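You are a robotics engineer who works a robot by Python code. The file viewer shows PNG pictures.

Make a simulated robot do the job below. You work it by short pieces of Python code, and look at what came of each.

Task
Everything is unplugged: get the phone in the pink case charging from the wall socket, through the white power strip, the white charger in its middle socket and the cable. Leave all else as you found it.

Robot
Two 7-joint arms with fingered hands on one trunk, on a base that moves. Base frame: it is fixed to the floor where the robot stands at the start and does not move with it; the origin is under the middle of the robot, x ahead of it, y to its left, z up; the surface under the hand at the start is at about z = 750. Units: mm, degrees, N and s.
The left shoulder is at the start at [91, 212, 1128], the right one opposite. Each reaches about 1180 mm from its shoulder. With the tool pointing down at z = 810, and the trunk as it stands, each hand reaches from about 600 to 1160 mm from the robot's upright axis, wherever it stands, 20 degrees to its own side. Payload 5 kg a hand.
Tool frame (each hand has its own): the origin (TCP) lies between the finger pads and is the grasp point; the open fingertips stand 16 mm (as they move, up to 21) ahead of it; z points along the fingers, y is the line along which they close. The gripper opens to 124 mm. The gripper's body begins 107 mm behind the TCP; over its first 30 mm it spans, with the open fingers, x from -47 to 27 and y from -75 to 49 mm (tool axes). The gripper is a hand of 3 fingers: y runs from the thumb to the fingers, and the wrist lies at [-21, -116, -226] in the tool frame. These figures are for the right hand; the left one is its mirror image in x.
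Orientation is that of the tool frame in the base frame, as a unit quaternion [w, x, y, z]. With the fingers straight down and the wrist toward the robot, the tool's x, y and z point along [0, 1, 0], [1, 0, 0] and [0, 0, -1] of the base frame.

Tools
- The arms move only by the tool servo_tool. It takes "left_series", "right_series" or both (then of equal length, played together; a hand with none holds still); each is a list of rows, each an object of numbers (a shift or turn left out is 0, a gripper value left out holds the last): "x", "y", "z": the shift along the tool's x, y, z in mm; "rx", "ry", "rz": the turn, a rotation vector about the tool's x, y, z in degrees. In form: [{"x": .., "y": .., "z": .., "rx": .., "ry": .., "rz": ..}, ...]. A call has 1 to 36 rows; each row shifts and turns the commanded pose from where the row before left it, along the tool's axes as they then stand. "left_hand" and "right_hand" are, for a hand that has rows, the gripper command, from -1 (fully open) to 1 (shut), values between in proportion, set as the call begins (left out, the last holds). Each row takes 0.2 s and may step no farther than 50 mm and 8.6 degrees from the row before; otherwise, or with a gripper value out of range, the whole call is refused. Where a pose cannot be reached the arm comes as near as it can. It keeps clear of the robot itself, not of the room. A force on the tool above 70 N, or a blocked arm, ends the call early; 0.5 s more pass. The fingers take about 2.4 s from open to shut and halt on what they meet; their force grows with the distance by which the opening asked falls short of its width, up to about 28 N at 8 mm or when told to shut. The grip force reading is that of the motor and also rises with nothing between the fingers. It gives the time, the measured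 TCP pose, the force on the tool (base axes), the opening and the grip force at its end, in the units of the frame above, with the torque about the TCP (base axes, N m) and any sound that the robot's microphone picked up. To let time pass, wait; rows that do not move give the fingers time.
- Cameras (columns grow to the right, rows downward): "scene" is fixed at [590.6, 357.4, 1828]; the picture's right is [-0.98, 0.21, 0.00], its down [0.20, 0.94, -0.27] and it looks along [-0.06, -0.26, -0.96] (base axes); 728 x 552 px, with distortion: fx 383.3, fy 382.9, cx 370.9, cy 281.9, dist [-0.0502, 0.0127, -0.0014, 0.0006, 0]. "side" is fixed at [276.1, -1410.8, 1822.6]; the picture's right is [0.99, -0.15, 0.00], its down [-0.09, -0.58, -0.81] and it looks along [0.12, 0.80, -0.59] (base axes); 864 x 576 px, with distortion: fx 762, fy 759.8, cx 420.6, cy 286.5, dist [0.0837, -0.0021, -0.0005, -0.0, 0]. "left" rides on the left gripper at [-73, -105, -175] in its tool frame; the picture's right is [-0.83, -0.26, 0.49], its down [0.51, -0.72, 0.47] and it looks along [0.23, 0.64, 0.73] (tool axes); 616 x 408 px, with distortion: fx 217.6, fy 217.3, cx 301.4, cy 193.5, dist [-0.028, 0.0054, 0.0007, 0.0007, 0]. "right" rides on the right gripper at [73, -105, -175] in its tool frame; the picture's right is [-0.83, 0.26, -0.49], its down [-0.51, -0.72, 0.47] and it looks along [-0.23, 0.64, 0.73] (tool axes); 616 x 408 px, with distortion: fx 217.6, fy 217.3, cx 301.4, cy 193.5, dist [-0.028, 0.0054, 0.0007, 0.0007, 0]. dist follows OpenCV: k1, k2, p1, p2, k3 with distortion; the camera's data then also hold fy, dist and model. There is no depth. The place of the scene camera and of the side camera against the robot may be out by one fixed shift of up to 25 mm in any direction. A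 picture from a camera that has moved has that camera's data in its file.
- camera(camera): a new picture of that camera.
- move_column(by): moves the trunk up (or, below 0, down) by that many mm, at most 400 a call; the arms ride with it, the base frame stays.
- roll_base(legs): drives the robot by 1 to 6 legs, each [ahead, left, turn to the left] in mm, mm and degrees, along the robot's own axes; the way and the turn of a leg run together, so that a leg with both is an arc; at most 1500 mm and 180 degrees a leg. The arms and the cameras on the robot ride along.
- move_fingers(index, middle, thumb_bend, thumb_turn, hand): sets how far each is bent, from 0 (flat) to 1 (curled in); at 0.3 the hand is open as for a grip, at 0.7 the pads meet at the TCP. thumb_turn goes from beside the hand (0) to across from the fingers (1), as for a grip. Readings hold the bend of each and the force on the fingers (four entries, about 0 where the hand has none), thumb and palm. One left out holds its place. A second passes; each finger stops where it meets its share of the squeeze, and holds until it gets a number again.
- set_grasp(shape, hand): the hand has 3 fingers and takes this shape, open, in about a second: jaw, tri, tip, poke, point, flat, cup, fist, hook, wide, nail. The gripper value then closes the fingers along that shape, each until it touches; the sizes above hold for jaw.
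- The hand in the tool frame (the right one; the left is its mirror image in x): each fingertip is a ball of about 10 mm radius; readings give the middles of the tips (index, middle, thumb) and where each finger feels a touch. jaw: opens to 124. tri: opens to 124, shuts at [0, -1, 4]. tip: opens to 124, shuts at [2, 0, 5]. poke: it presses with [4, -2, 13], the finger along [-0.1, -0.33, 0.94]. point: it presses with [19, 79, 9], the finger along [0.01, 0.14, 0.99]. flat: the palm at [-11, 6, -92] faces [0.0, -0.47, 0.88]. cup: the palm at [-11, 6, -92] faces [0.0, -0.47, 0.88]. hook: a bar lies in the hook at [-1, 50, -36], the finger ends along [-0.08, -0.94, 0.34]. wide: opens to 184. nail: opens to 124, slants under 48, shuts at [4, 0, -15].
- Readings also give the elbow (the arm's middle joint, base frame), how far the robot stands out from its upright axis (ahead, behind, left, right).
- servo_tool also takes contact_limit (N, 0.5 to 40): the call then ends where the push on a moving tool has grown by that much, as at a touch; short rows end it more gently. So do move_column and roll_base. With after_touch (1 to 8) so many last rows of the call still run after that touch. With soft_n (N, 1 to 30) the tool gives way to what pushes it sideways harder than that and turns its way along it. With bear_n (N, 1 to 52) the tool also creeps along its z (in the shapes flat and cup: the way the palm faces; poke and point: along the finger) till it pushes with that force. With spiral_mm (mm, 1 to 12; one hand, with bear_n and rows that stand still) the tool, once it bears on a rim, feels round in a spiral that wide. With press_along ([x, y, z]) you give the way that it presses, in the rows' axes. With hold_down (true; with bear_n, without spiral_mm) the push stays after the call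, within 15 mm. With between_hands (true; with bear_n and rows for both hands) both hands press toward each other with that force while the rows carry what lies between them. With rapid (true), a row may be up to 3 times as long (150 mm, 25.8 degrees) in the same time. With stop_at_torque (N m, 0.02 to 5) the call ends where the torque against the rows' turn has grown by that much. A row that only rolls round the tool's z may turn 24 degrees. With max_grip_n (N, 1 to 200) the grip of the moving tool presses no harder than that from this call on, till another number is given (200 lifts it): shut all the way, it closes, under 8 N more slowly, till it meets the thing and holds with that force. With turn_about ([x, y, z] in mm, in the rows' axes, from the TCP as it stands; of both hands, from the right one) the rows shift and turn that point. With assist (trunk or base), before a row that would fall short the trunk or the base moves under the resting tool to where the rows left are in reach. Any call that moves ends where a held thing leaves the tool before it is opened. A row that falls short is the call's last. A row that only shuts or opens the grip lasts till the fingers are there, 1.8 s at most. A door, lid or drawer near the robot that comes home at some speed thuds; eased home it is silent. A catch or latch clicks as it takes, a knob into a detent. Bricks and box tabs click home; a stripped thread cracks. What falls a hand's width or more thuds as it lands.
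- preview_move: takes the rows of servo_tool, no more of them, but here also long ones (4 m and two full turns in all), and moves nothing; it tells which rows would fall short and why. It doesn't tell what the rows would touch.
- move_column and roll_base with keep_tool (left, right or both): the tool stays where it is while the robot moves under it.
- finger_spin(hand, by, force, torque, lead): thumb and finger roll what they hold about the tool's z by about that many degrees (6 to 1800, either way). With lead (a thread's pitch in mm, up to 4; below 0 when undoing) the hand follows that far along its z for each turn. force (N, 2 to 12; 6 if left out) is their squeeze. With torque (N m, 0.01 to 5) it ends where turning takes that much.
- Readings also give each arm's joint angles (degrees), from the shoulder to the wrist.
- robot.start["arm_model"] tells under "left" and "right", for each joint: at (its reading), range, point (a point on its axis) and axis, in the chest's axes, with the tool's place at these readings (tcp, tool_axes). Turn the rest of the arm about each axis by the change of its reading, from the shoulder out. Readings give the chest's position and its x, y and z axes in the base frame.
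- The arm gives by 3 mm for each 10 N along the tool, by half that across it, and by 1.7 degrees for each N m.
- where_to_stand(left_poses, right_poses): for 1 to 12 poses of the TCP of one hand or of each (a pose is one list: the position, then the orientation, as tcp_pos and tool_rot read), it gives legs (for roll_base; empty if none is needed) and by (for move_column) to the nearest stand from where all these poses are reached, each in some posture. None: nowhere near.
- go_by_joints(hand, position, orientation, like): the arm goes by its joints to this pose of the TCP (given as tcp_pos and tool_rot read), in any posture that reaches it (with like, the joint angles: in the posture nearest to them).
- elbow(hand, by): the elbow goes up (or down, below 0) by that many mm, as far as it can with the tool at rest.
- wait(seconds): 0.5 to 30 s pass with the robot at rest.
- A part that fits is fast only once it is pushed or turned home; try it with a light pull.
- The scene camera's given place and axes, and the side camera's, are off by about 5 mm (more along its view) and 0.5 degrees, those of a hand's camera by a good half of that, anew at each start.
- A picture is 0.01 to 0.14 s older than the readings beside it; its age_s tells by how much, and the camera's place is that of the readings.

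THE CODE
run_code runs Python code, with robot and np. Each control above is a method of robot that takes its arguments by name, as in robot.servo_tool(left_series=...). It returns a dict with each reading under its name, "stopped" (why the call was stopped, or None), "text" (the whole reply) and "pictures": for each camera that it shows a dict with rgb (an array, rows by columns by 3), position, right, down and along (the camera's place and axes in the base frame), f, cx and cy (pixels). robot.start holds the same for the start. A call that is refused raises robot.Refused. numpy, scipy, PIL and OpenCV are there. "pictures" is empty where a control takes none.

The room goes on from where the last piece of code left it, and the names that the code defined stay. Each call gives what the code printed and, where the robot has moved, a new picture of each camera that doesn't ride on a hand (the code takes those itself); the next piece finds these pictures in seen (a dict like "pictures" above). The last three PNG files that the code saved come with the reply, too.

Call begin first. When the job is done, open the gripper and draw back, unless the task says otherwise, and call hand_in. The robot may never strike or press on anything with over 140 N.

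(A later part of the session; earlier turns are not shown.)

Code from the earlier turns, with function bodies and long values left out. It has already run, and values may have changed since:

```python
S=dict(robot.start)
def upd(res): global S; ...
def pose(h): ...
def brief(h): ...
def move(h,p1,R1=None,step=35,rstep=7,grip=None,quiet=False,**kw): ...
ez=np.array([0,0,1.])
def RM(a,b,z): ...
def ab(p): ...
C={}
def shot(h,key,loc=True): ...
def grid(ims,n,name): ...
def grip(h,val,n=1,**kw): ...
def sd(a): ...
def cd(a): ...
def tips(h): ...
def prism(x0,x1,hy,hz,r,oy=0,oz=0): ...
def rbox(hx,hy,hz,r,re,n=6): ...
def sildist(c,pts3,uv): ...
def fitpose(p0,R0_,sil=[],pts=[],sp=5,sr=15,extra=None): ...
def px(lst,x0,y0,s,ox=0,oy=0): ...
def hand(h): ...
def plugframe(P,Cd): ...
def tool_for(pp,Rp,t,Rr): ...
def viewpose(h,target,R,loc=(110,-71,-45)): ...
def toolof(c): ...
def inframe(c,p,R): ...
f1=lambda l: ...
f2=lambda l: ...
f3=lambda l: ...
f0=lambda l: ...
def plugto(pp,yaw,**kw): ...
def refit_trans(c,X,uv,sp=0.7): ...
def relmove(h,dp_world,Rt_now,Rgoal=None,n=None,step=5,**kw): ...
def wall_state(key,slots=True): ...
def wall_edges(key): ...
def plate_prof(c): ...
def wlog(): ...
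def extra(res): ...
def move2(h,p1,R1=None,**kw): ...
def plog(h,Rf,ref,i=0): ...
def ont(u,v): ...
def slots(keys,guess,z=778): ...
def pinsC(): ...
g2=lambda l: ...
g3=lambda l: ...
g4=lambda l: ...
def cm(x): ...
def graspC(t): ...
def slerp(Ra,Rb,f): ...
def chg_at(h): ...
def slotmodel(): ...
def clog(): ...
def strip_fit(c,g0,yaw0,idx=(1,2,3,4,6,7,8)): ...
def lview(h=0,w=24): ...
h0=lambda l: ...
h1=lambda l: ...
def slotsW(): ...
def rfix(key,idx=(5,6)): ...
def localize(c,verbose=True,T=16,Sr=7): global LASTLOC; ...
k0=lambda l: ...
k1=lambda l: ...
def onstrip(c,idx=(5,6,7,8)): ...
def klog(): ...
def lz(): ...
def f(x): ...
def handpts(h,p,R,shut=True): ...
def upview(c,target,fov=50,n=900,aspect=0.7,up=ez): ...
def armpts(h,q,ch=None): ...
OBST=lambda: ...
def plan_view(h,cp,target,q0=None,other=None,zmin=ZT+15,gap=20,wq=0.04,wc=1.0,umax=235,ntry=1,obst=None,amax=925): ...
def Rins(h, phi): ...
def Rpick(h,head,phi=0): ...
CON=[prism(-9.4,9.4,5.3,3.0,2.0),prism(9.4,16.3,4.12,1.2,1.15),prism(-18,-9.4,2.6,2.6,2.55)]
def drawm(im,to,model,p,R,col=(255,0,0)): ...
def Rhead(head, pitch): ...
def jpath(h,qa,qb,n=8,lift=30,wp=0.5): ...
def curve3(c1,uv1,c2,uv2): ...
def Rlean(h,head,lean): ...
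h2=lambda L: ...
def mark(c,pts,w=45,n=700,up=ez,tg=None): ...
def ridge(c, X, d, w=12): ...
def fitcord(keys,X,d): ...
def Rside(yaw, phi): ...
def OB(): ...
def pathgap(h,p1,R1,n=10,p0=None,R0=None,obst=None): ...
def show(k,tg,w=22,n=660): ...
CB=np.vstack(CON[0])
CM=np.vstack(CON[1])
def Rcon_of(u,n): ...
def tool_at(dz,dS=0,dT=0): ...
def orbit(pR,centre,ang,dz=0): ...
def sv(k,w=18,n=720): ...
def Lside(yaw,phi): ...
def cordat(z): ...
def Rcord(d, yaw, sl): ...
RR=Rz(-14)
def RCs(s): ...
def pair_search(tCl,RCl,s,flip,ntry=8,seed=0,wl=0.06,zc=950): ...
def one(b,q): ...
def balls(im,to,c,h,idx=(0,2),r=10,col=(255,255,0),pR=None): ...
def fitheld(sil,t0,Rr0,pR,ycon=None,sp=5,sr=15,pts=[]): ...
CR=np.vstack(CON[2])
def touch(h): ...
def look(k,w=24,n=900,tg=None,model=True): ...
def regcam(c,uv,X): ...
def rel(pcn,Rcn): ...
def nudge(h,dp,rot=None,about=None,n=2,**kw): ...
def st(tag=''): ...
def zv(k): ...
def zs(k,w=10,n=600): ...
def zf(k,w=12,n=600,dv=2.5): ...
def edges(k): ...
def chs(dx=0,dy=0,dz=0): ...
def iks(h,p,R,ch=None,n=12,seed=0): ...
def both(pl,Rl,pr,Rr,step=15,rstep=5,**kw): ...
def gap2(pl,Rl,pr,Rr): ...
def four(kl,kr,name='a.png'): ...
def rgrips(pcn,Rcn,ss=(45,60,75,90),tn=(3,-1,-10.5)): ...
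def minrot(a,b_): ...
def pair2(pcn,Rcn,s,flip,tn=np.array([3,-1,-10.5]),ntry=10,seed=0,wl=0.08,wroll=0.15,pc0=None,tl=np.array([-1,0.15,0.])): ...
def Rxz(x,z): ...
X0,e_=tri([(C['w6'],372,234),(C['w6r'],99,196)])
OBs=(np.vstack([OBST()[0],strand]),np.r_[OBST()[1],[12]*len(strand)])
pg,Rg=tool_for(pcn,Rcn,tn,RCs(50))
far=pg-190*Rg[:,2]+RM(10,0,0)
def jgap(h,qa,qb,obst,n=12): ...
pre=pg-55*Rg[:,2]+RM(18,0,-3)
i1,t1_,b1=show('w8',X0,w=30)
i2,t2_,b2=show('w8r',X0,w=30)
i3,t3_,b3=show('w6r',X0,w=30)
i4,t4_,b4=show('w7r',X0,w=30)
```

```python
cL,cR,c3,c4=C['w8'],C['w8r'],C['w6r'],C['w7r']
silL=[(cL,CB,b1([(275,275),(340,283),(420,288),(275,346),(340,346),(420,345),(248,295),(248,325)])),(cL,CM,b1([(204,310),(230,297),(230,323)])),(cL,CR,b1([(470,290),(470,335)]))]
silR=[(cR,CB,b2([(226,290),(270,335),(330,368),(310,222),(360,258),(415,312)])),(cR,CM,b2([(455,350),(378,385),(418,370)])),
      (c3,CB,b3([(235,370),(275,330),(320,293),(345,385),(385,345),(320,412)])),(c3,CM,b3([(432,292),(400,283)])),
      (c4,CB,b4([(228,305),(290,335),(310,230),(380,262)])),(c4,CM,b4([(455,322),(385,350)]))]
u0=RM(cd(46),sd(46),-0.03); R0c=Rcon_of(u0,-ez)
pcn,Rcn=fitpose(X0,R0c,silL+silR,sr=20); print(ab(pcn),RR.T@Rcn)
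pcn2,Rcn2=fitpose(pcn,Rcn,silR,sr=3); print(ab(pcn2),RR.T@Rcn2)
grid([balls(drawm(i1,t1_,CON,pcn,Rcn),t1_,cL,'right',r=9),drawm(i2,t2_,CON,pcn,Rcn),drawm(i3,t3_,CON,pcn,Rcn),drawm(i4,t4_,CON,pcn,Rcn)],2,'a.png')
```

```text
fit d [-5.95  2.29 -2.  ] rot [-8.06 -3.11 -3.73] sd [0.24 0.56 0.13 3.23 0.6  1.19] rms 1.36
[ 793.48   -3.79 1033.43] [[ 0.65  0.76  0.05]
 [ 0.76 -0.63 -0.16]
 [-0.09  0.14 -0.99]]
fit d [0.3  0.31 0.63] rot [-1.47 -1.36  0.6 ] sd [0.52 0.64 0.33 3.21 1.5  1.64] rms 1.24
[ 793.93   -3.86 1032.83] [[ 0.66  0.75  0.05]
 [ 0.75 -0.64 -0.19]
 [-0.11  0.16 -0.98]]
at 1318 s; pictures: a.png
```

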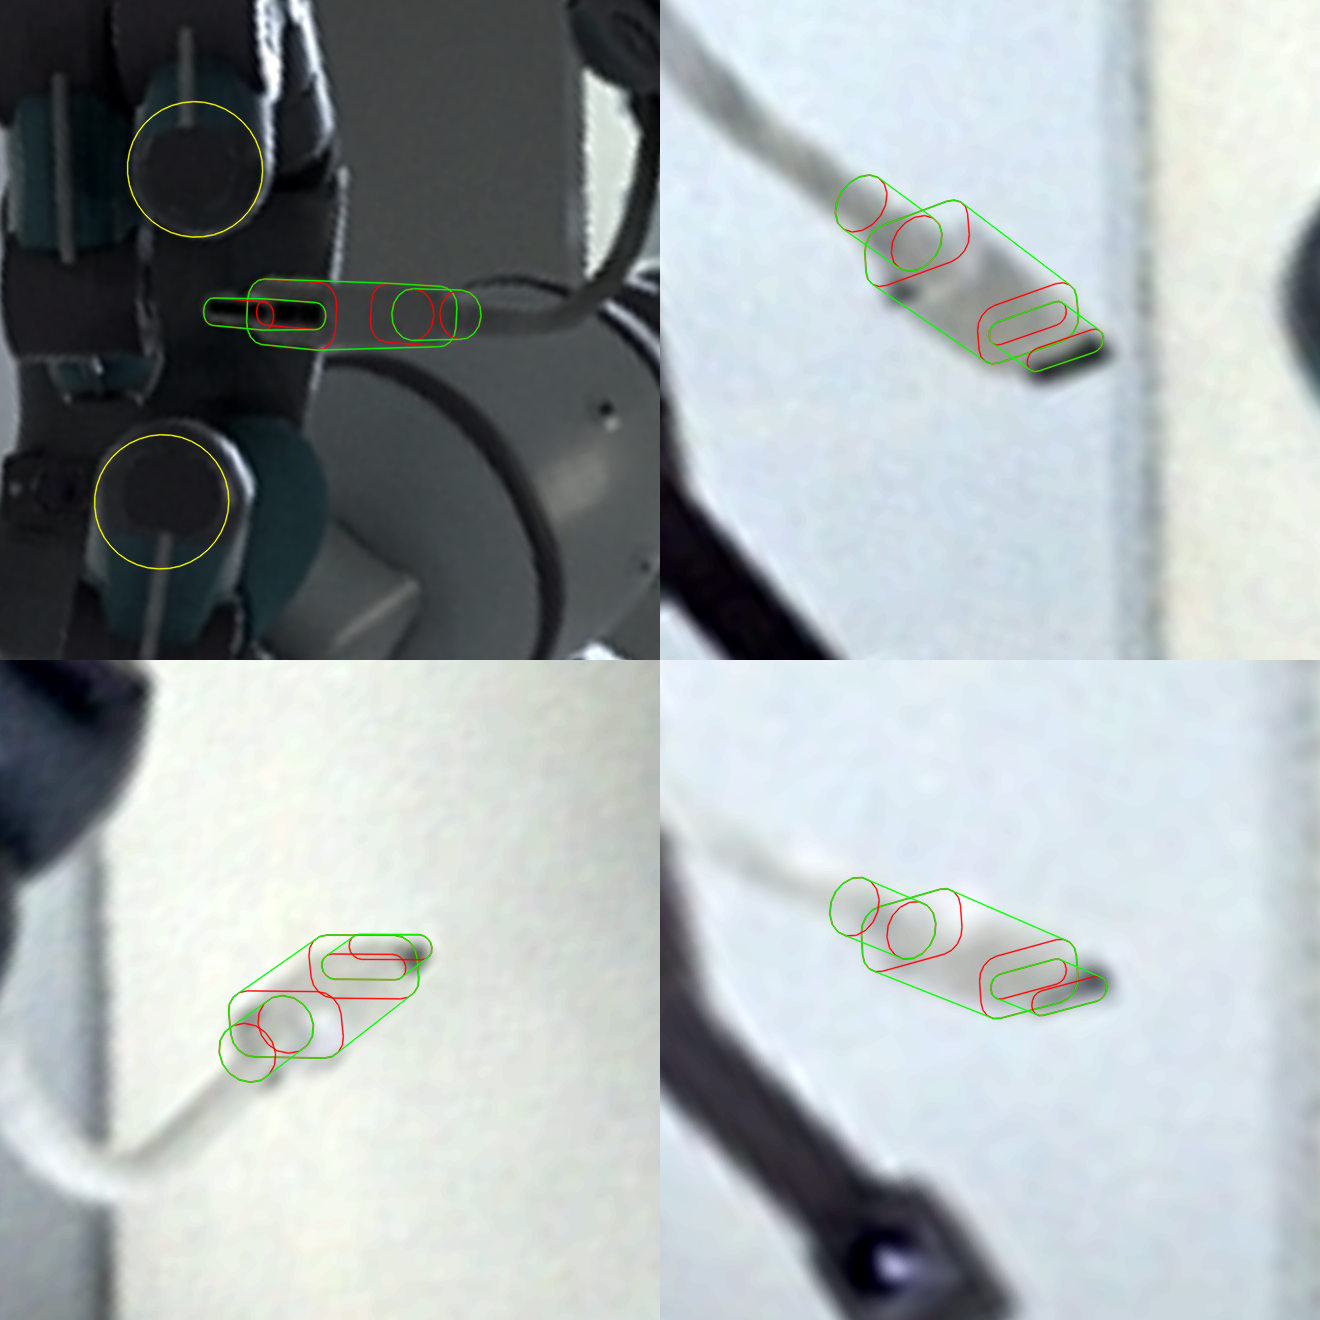

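```python
tn=np.array([1.1,-1,-9.4]); RCr=RCs(45)
pg,Rg=tool_for(pcn,Rcn,tn,RCr); print(ab(pg),RR.T@Rg)
move('right',pg-35*Rg[:,2]-8*Rg[:,0],Rg,step=8,rstep=3,quiet=True)
move2('right',pg-22*Rg[:,2],Rg,step=5)
upd(robot.wait(seconds=0.5))
shot('left','w9',loc=False); shot('right','w9r',loc=False)
i1,t1_,b1=show('w9',pcn,w=25); i2,t2_,b2=show('w9r',pcn,w=25)
grid([i1,i2,balls(drawm(i1,t1_,CON,pcn,Rcn),t1_,C['w9'],'right',r=9),balls(drawm(i2,t2_,CON,pcn,Rcn),t2_,C['w9r'],'right',r=9)],2,'a.png')
```

```text
[ 793.76    5.71 1032.96] [[-1.   -0.05 -0.08]
 [-0.09  0.16  0.98]
 [-0.03  0.99 -0.16]]
right t 1319.9 p [ 766.7 -207.9 1036.7] y [-0.01  0.16  0.99] z [ 0.16  0.97 -0.16] F [0.8, 0.0, 0.3] w 25.5 g 0.0 J [81.4, 40.0, -87.8, 70.2, 28.6, 68.9, 46.7] el [393.7, -641.0, 1129.0] stop None
   err [-1.36  0.03  0.24]
at 1320 s; pictures: scene, side, a.png
```

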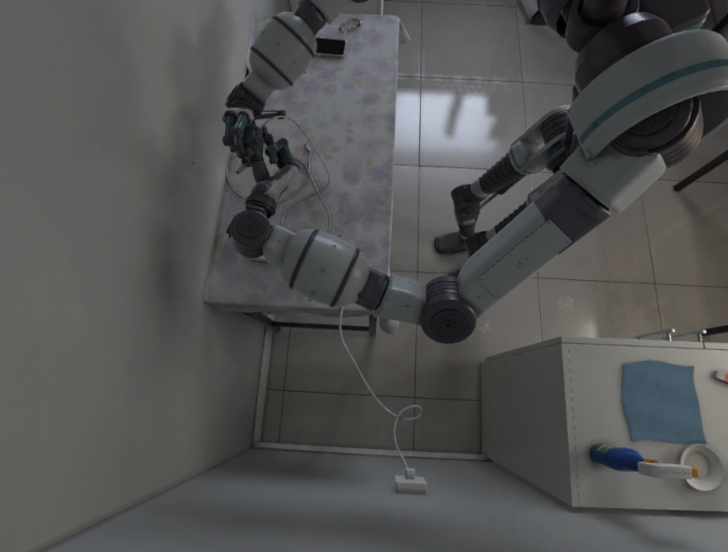

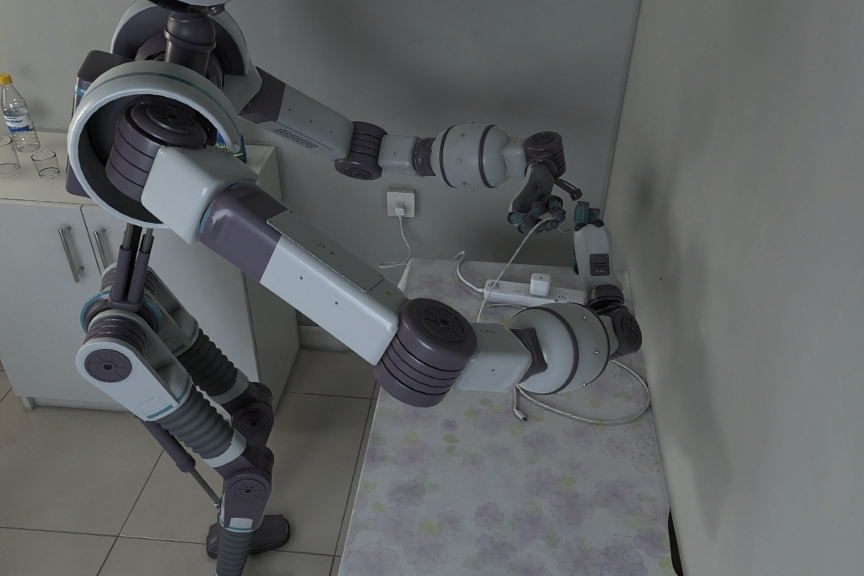

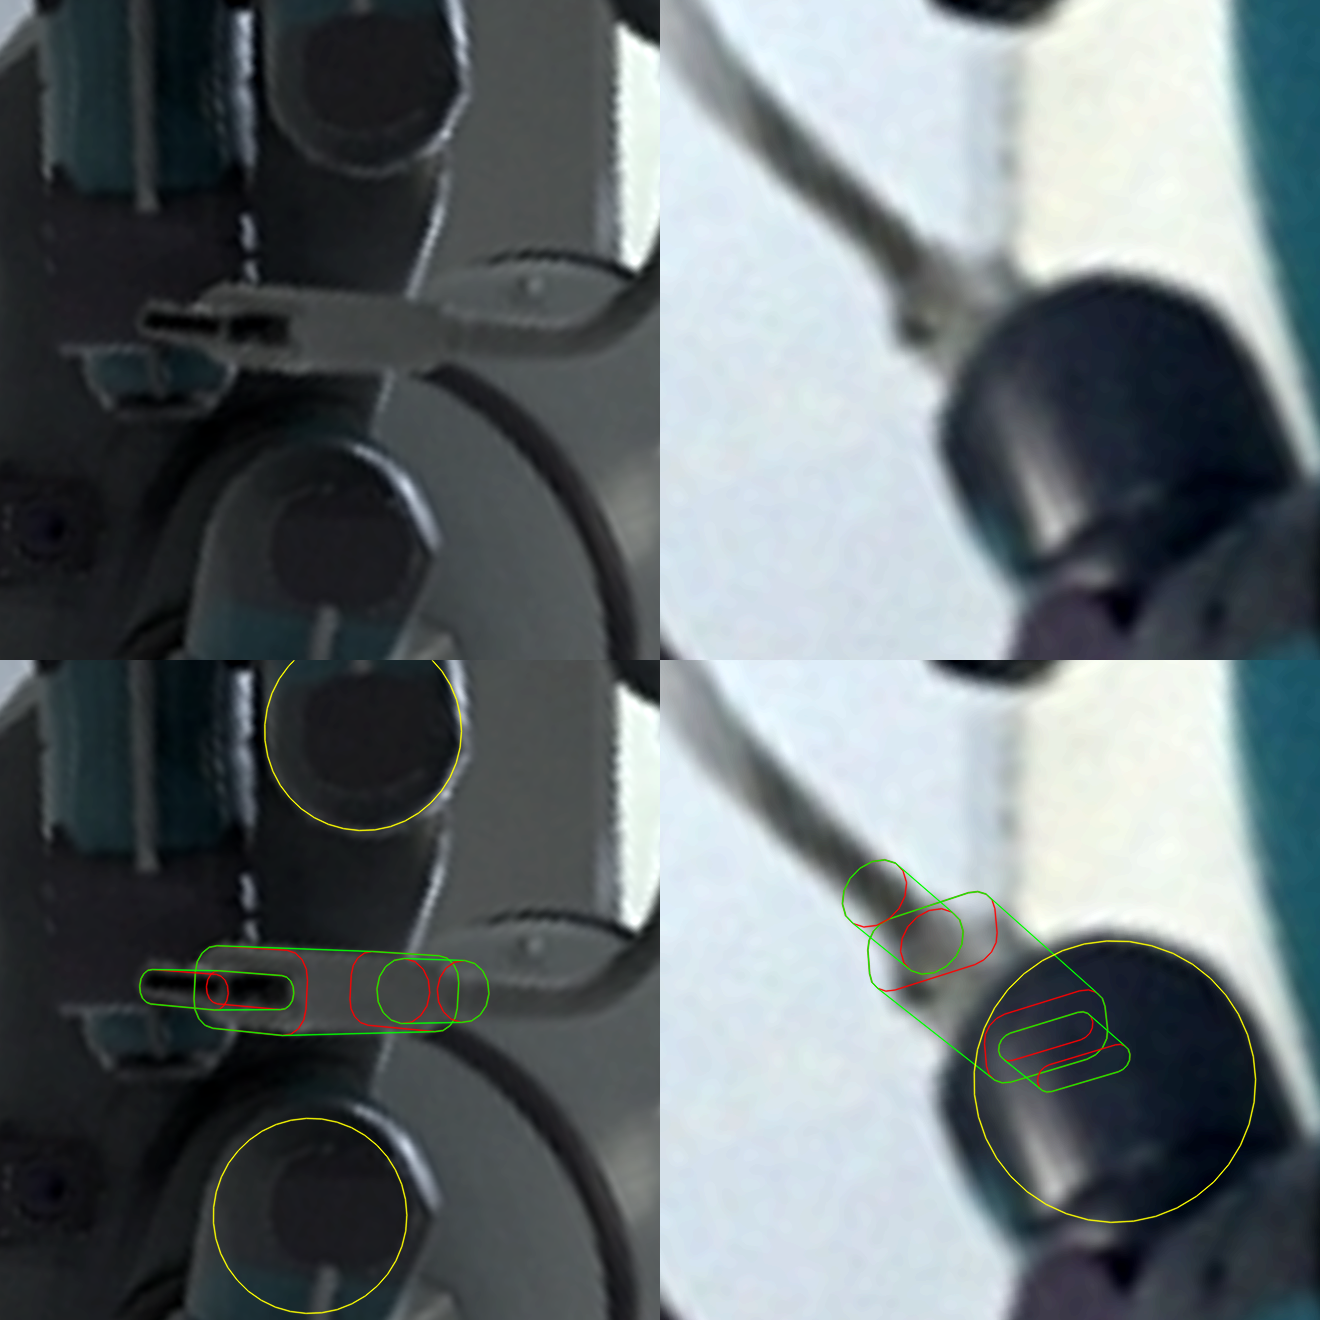

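```python
tn=np.array([0.5,-1,-9.8]); pg,Rg=tool_for(pcn,Rcn,tn,RCr)
move2('right',pg,Rg,step=4)
upd(robot.wait(seconds=0.5)); pr,Rr=pose('right'); print(Rr.T@(pcn-pr),S['right_mean force'],S['left_mean force'])
shot('left','w10',loc=False); shot('right','w10r',loc=False)
i1,t1_,b1=show('w10',pcn,w=25); i2,t2_,b2=show('w10r',pcn,w=25)
grid([i1,i2,balls(drawm(i1,t1_,CON,pcn,Rcn),t1_,C['w10'],'right',r=9),balls(drawm(i2,t2_,CON,pcn,Rcn),t2_,C['w10r'],'right',r=9)],2,'a.png')
```

```text
right t 1322.6 p [ 768.9 -184.7 1033.2] y [-0.01  0.16  0.99] z [ 0.16  0.97 -0.16] F [0.5, 0.9, -0.2] w 25.5 g 0.1 J [81.0, 38.2, -87.3, 70.0, 28.4, 67.5, 46.0] el [400.8, -630.4, 1128.3] stop None
   err [-2.14  1.31  0.32]
[ -1.69  -1.54 -10.6 ] [0.11, 0.31, 0.31] [0.25, -0.28, 0.05]
at 1323 s; pictures: scene, side, a.png
```

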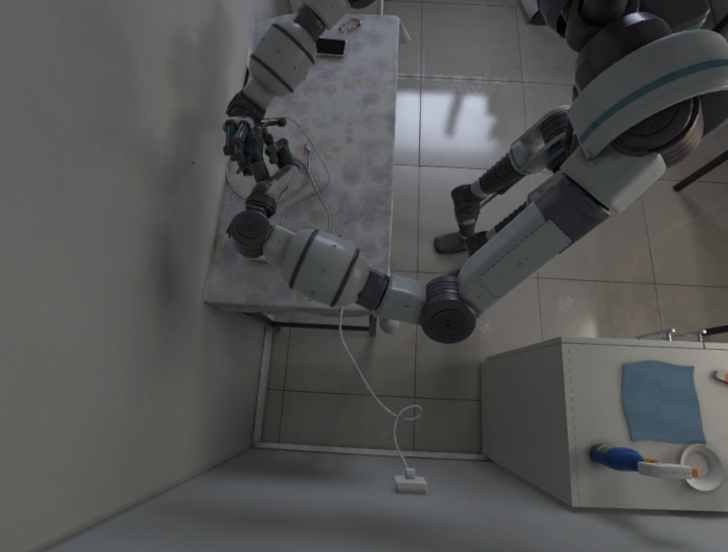

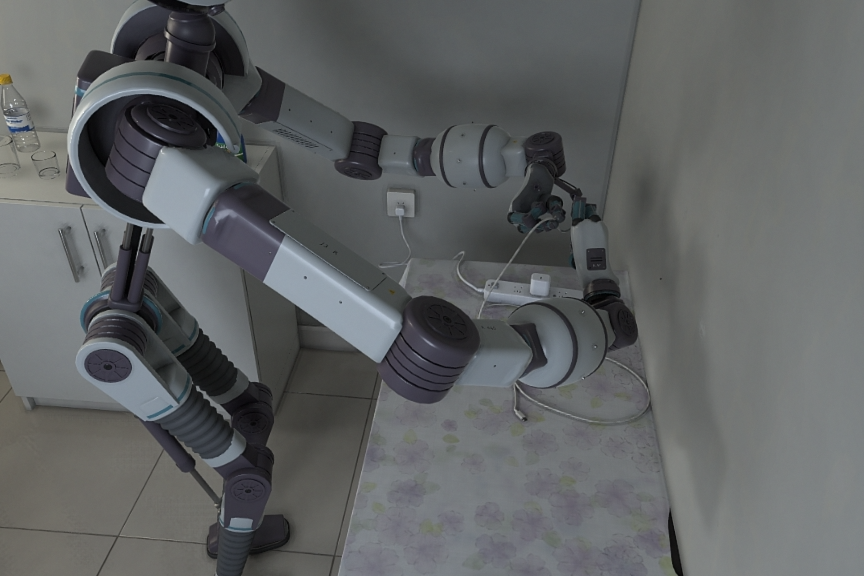

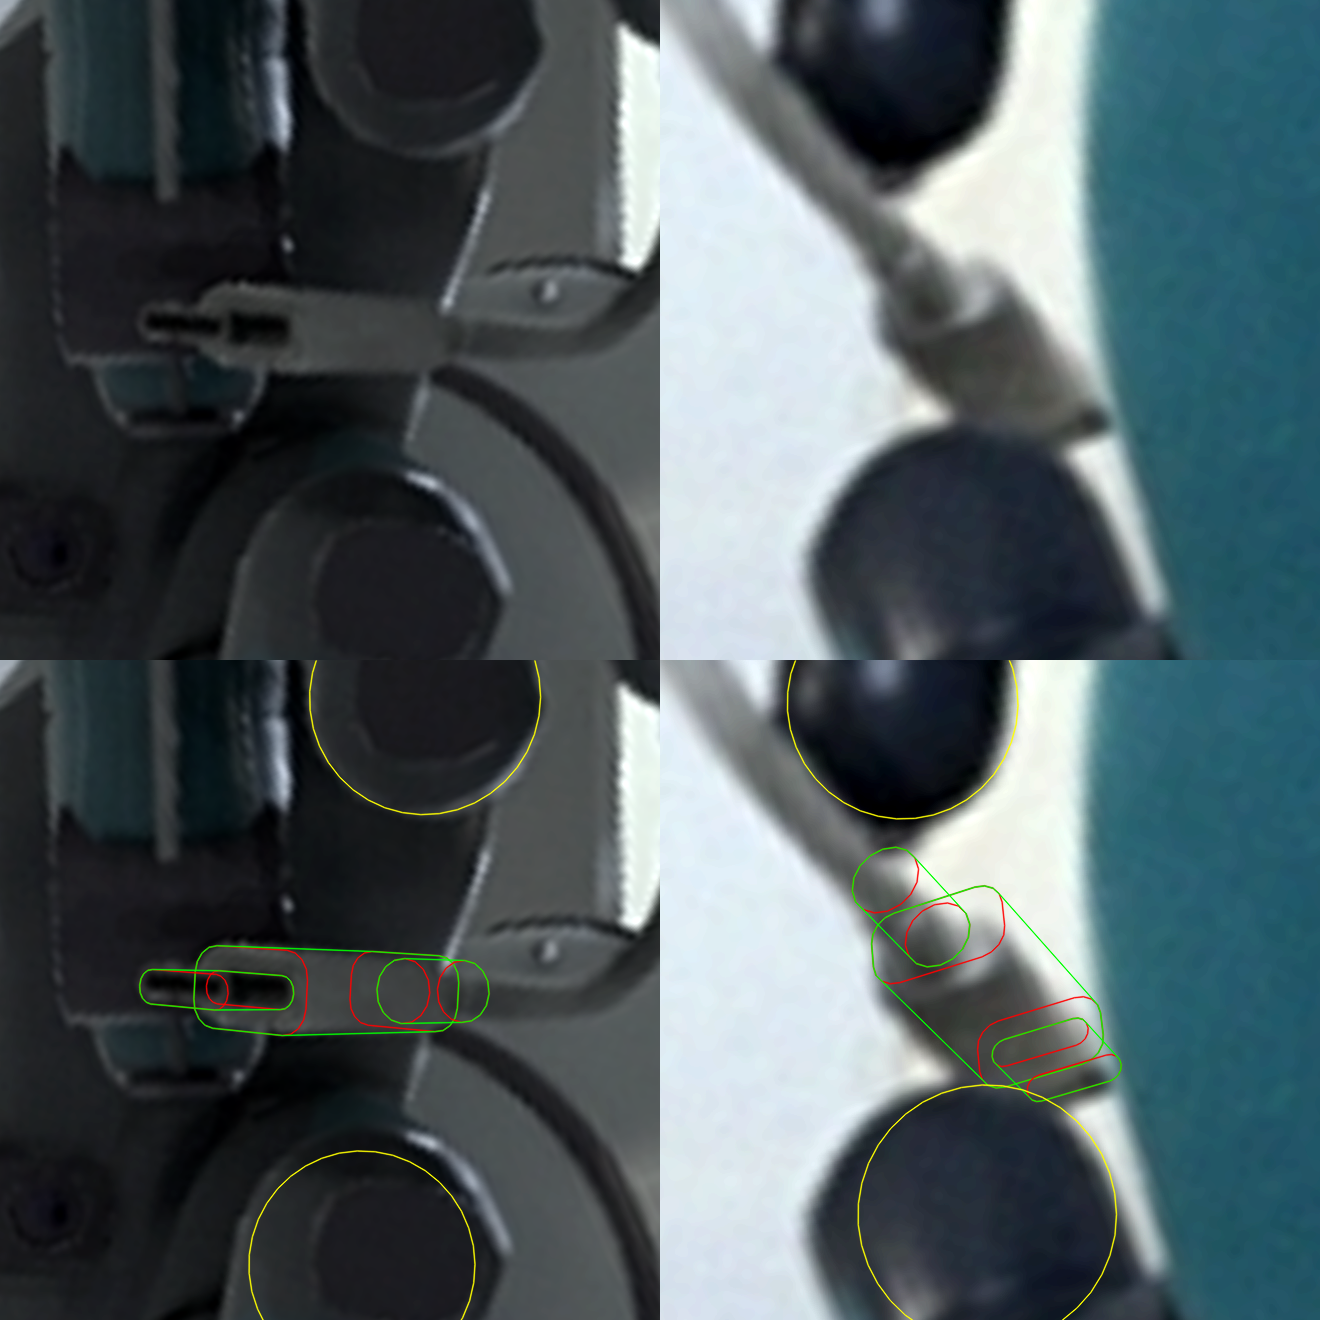

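```python
cL,cR=C['w10'],C['w10r']
silL=[(cL,CB,b1([(225,285),(300,288),(400,297),(230,362),(300,374),(400,374),(200,305)])),(cL,CM,b1([(140,322),(175,306),(175,341)])),(cL,CR,b1([(470,300),(470,360)]))]
silR=[(cR,CB,b2([(216,310),(228,355),(280,402),(335,270),(372,322),(405,365),(305,252)])),(cR,CM,b2([(450,422),(420,440)]))]
pR=pose('right'); t0_=pR[1].T@(pcn-pR[0]); Rr0=pR[1].T@Rcn
tq,Rq=fitheld(silL+silR,t0_,Rr0,pR,sr=10)
P_=pR[0]+pR[1]@tq; Q_=pR[1]@Rq
grid([drawm(i1,t1_,CON,P_,Q_),drawm(i2,t2_,CON,P_,Q_)],2,'a.png')
ftm=(np.array(S['right_fingertips'][0])+np.array(S['right_fingertips'][2]))/2; print('ball line in plug frame',Rq.T@(ftm-tq))
```

```text
t [-1.93 -1.36 -7.19] rot [ 0.17  0.71 -2.  ] sd [0.2  0.12 0.49 1.91 0.54 1.19] rms 1.14 u [-0.68  0.01  0.73] n [-0.01 -1.    0.01]
ball line in plug frame [-9.79  1.31 -0.5 ]
at 1323 s; pictures: a.png
```

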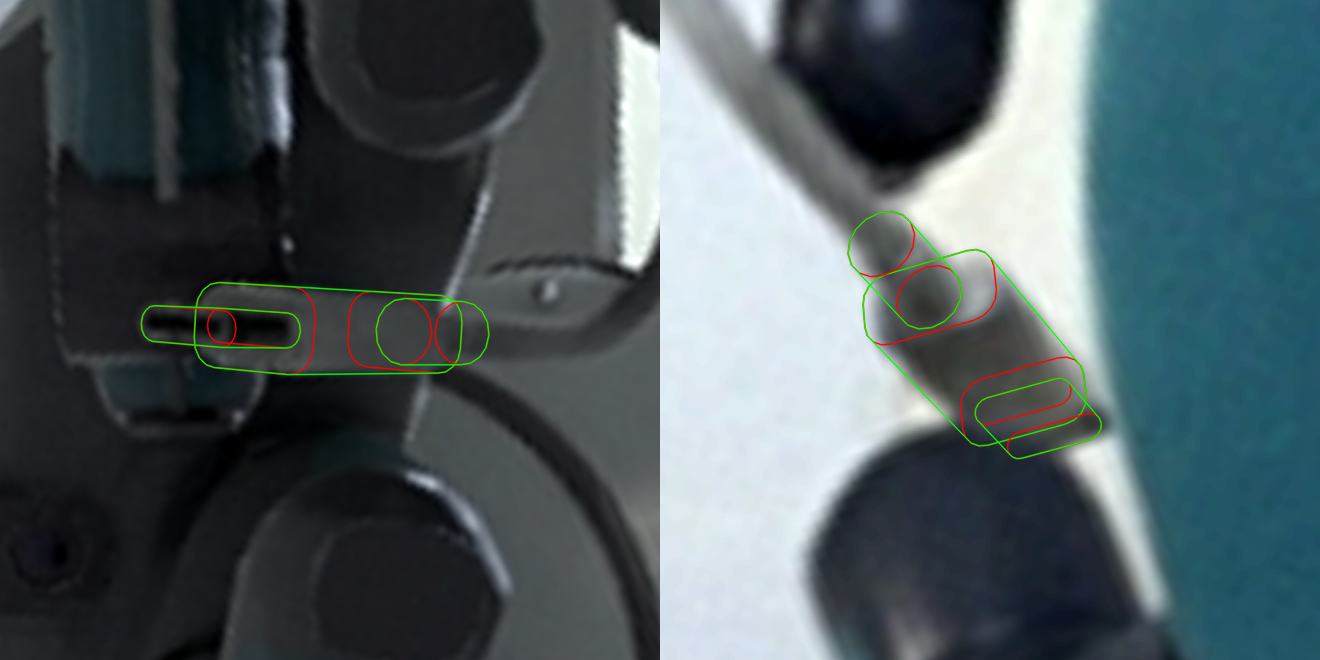

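```python
pr,Rr=pose('right'); goal=pr+Rr@np.array([-3.1,-0.3,3.0])
nudge('right',goal-pr,n=3); upd(robot.wait(seconds=0.5)); print(Rr.T@(pose('right')[0]-goal))
shot('left','w11',loc=False); shot('right','w11r',loc=False)
i1,t1_,b1=show('w11',pcn,w=25); i2,t2_,b2=show('w11r',pcn,w=25)
print('plug in tool',pose('right')[1].T@(P_-pose('right')[0]))
grid([balls(drawm(i1,t1_,CON,P_,Q_),t1_,C['w11'],'right',r=9),balls(drawm(i2,t2_,CON,P_,Q_),t2_,C['w11r'],'right',r=9)],2,'a.png')
```

```text
[-0.58  0.65 -2.57]
plug in tool [ 1.75 -1.72 -7.62]
at 1325 s; pictures: scene, side, a.png
```

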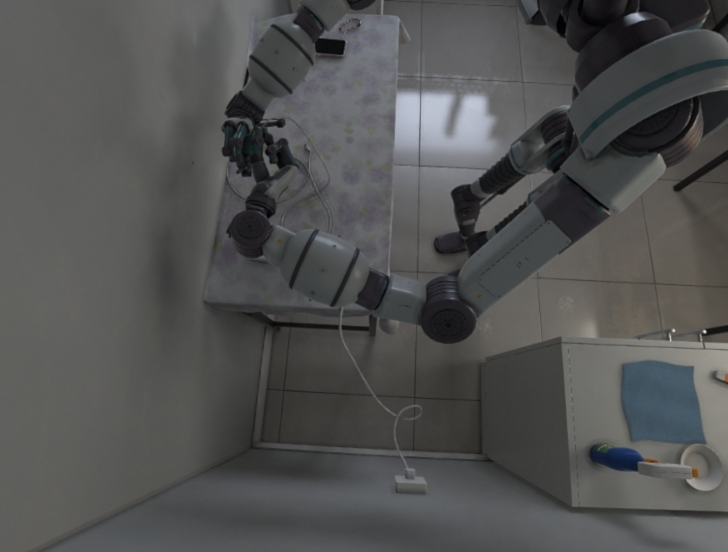

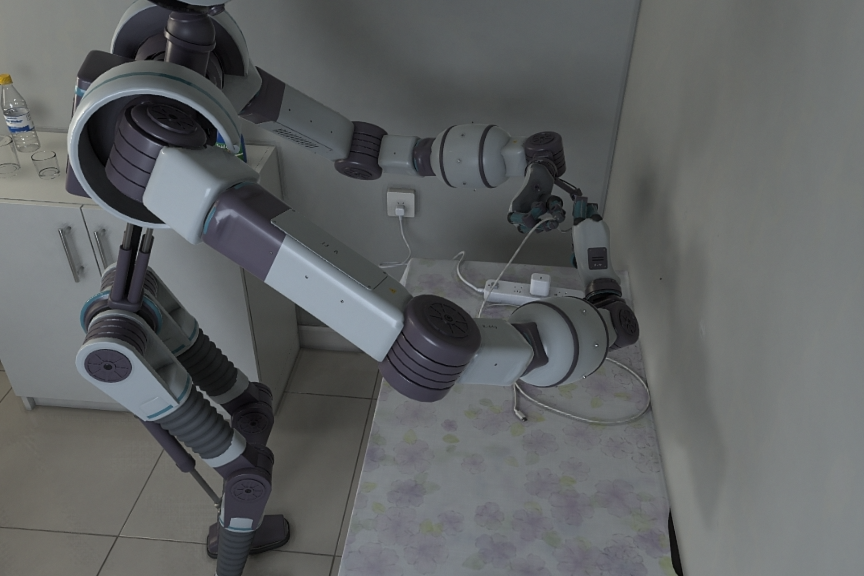

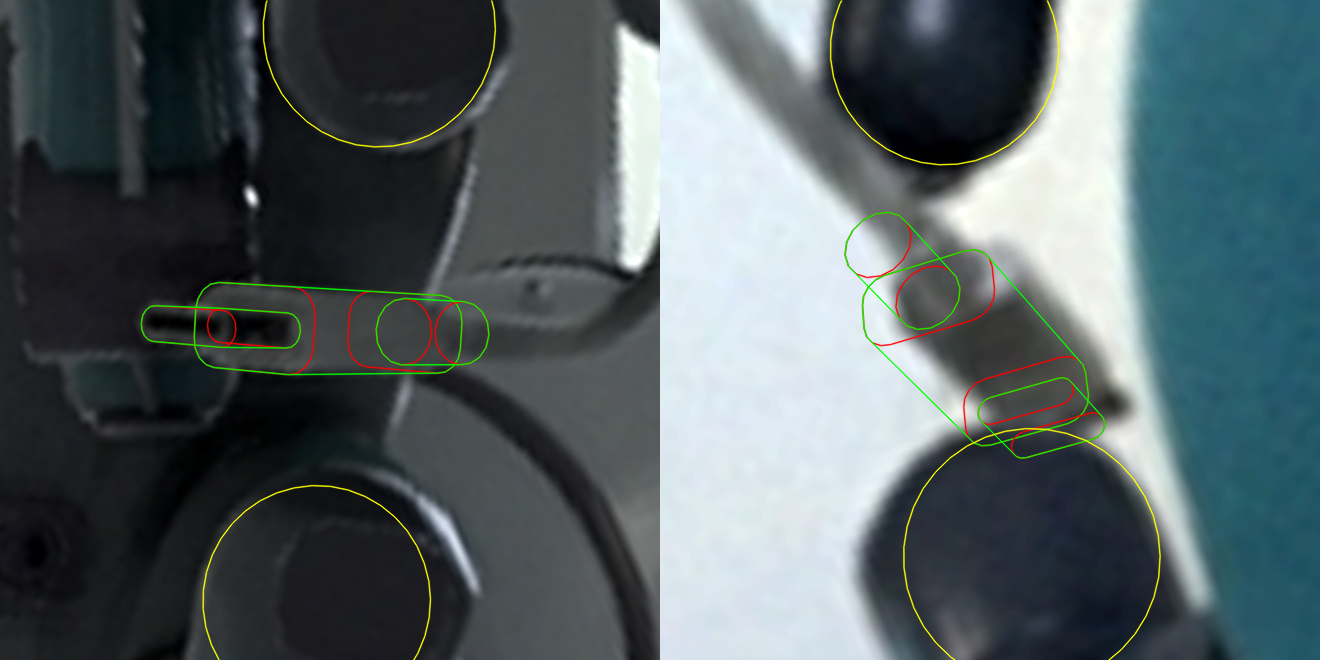

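```python
grip('right',1.0,n=1,max_grip_n=7); upd(robot.wait(seconds=2.0)); brief('right'); print(S['right_fingertips'],touch('right'),S['right_finger forces'])
shot('left','w12',loc=False); shot('right','w12r',loc=False)
i1,t1_,b1=show('w12',pcn,w=25); i2,t2_,b2=show('w12r',pcn,w=25)
grid([i1,i2,balls(drawm(i1,t1_,CON,P_,Q_),t1_,C['w12'],'right',r=9),balls(drawm(i2,t2_,CON,P_,Q_),t2_,C['w12r'],'right',r=9)],2,'a.png')
```

```text
right t 1328.4 p [ 772.7 -184.9 1033.5] y [-0.01  0.16  0.99] z [ 0.16  0.97 -0.16] F [-0.1, 0.7, -1.2] w 2.0 g 6.9 J [81.1, 37.7, -87.3, 69.2, 28.4, 67.7, 46.3] el [401.4, -620.8, 1125.1] stop None
[[7.0, 8.0, -15.0], [-12.1, -4.1, -70.3], [2.9, -14.0, -16.8]] ['right_touch: [[4.6, -0.7, -15.4], -, [4.8, -5.1, -15.7]]'] [4.7, 0.0, 0.0, 0.0, 4.7, 0.0]
at 1328 s; pictures: scene, side, a.png
```

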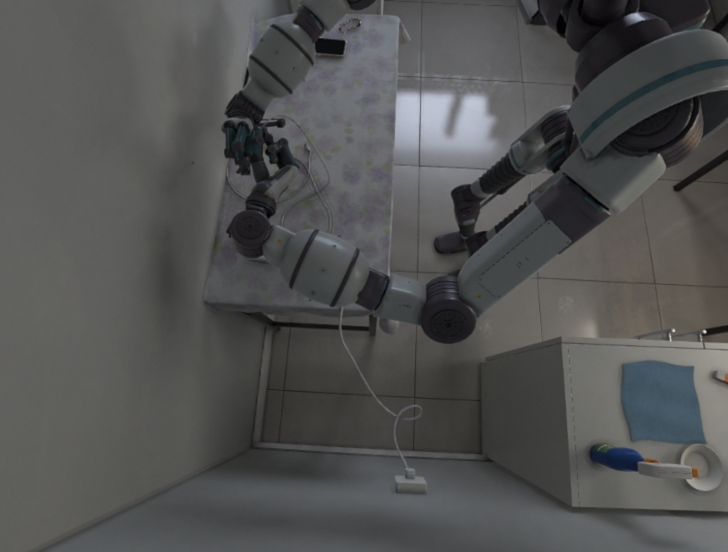

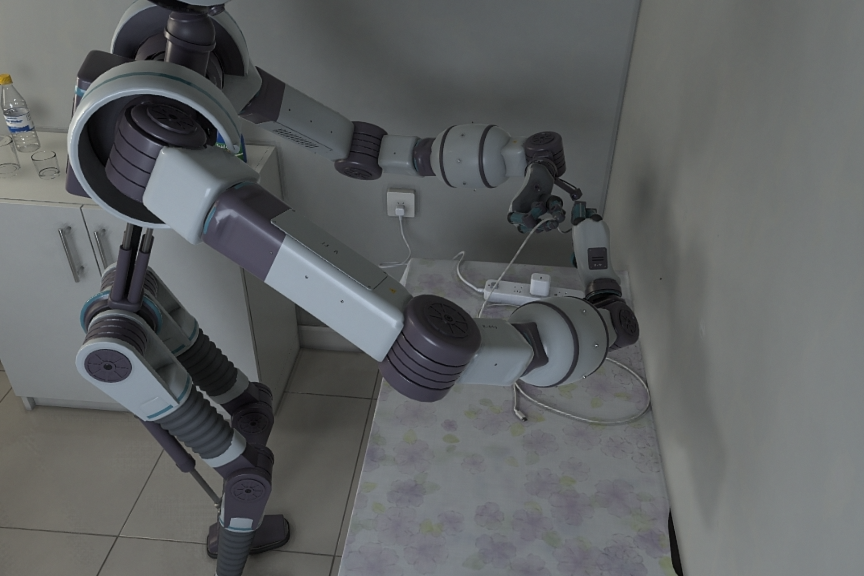

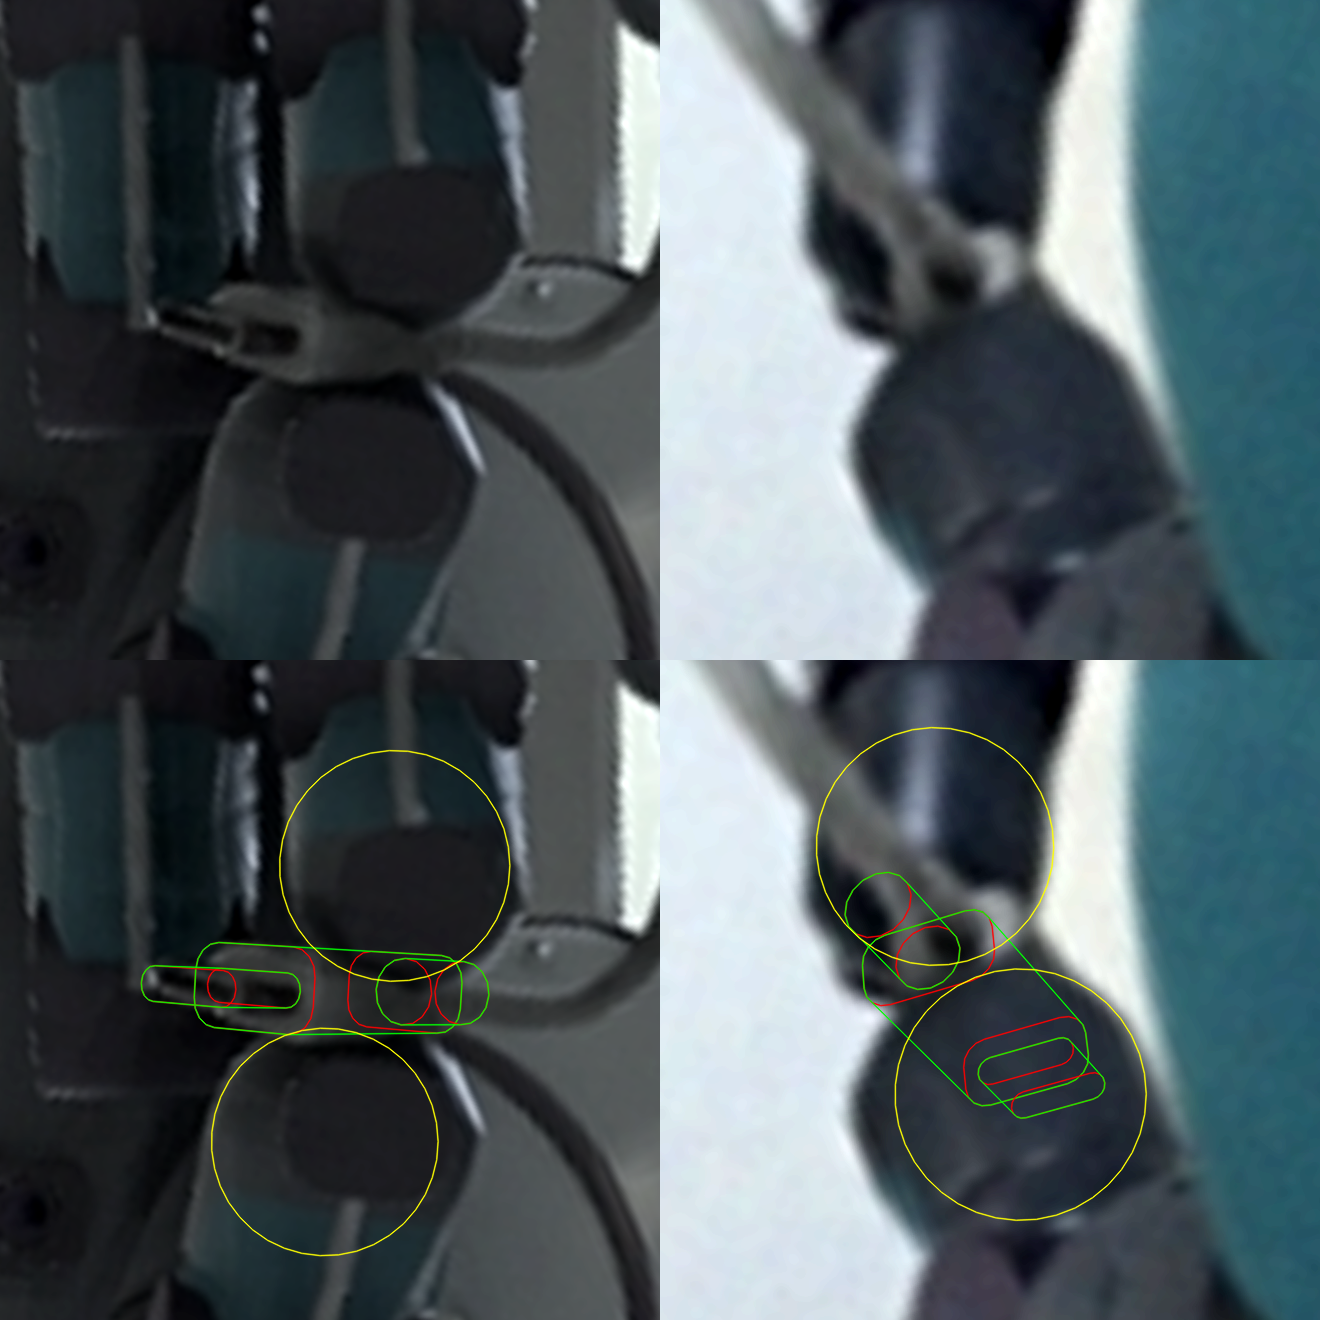

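```python
ims=[]
for g_ in (10,13,16):
    grip('right',1.0,n=1,max_grip_n=g_); upd(robot.wait(seconds=1.5)); print(g_,S['right_gripper_force'],S['right_width'],S['right_fingertips'],touch('right'),S['right_finger forces'])
    shot('left','w13_%d'%g_,loc=False); ims.append(show('w13_%d'%g_,pcn,w=22,n=600)[0])
    ft=np.array(S['right_fingertips'])
    if abs(ft[0,0]-ft[2,0])>6.5: break
grid(ims,3,'a.png')
```

```text
10 10.4 0.3 [[5.1, 7.2, -15.3], [-12.3, -3.0, -70.5], [2.9, -14.0, -16.8]] ['right_touch: [[5.2, 0.1, -14.6], -, [4.5, -5.2, -15.9]]'] [8.2, 0.0, 0.0, 0.0, 8.1, 0.1]
13 13.0 0.2 [[8.3, 7.7, -15.2], [-12.3, -3.0, -70.5], [3.2, -13.3, -17.1]] ['right_touch: [[5.5, 0.4, -15.5], -, [5.2, -5.6, -15.3]]'] [11.5, 0.0, 0.0, 0.0, 11.5, 0.0]
16 15.9 0.2 [[8.3, 7.7, -15.2], [-12.3, -3.0, -70.5], [3.2, -13.3, -17.1]] ['right_touch: [[5.7, -0.6, -14.6], -, [5.2, -5.4, -16.5]]'] [13.8, 0.0, 0.0, 0.1, 13.8, 0.0]
at 1335 s; pictures: scene, side, a.png
```

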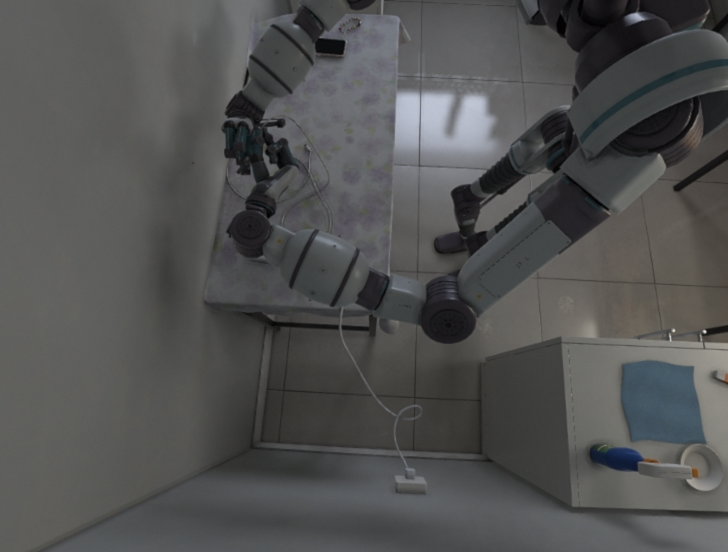

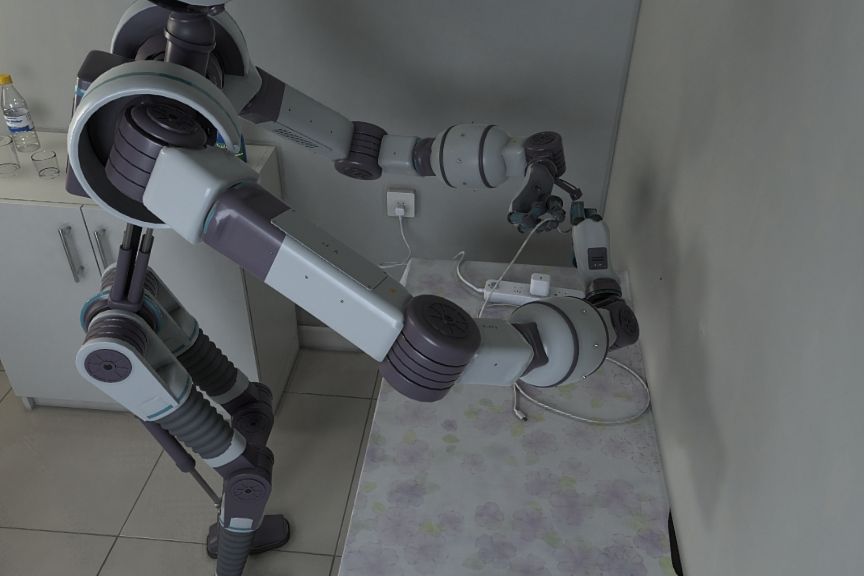

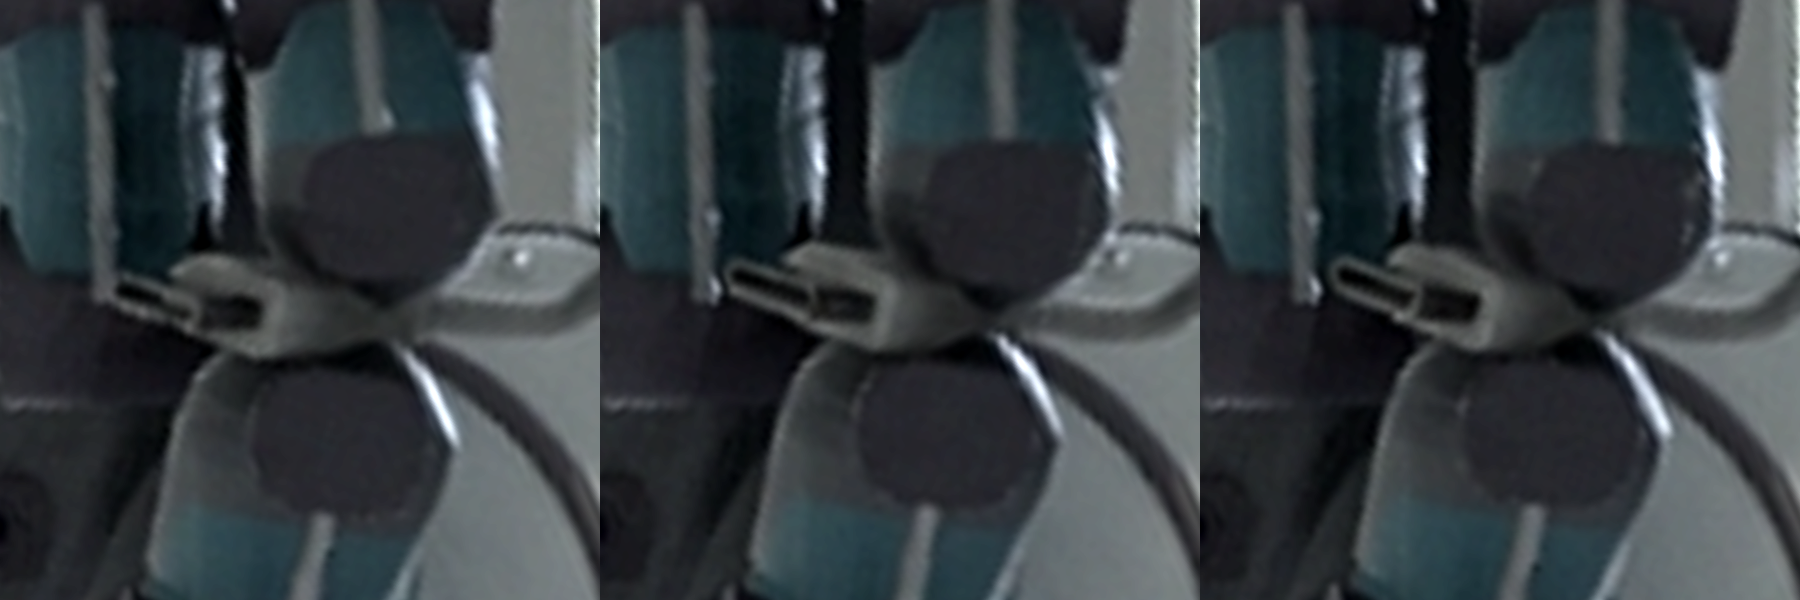

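```python
grip('right',1.0,n=1,max_grip_n=15)
grip('left',0.8,n=1); upd(robot.wait(seconds=1.0)); print(S['right_fingertips'],touch('right'),S['right_finger forces'])
shot('left','w14',loc=False)
pl,Rl=pose('left'); move('left',pl-45*Rl[:,2]+RM(-8,0,0),Rl,step=6,contact_limit=4)
upd(robot.wait(seconds=1.0)); print(S['right_fingertips'],touch('right'),S['right_finger forces'])
shot('left','w15',loc=False); shot('right','w15r',loc=False)
grid([show('w14',pcn,w=30,n=600)[0],show('w15',pcn,w=30,n=600)[0],show('w15r',pcn,w=30,n=600)[0]],3,'a.png'); four('w15','w15r','b.png')
```

```text
[[8.3, 7.7, -15.2], [-12.3, -3.0, -70.5], [4.1, -13.8, -17.0]] ['right_touch: [[6.4, -0.6, -15.4], -, [6.1, -5.1, -16.2]]'] [14.7, 0.0, 0.1, 0.1, 14.1, 0.0]
left t 1339.3 p [ 688.5 -201.4 1066. ] y [-0.81 -0.28 -0.51] z [ 0.12 -0.94  0.32] F [0.6, -0.3, 0.8] w 11.1 g 0.0 J [61.7, 27.4, -41.7, 83.2, -49.3, 81.4, -25.0] el [363.9, 261.2, 1009.0] stop None
   err [ 1.3   2.2  -0.09] 0.16
[[8.3, 7.7, -15.2], [-12.3, -3.0, -70.5], [4.1, -13.8, -17.0]] ['right_touch: [[6.9, -0.5, -14.9], -, [5.5, -4.9, -15.9]]'] [14.3, 0.1, 0.0, 0.1, 14.2, 0.1]
at 1340 s; pictures: scene, side, a.png, b.png
```

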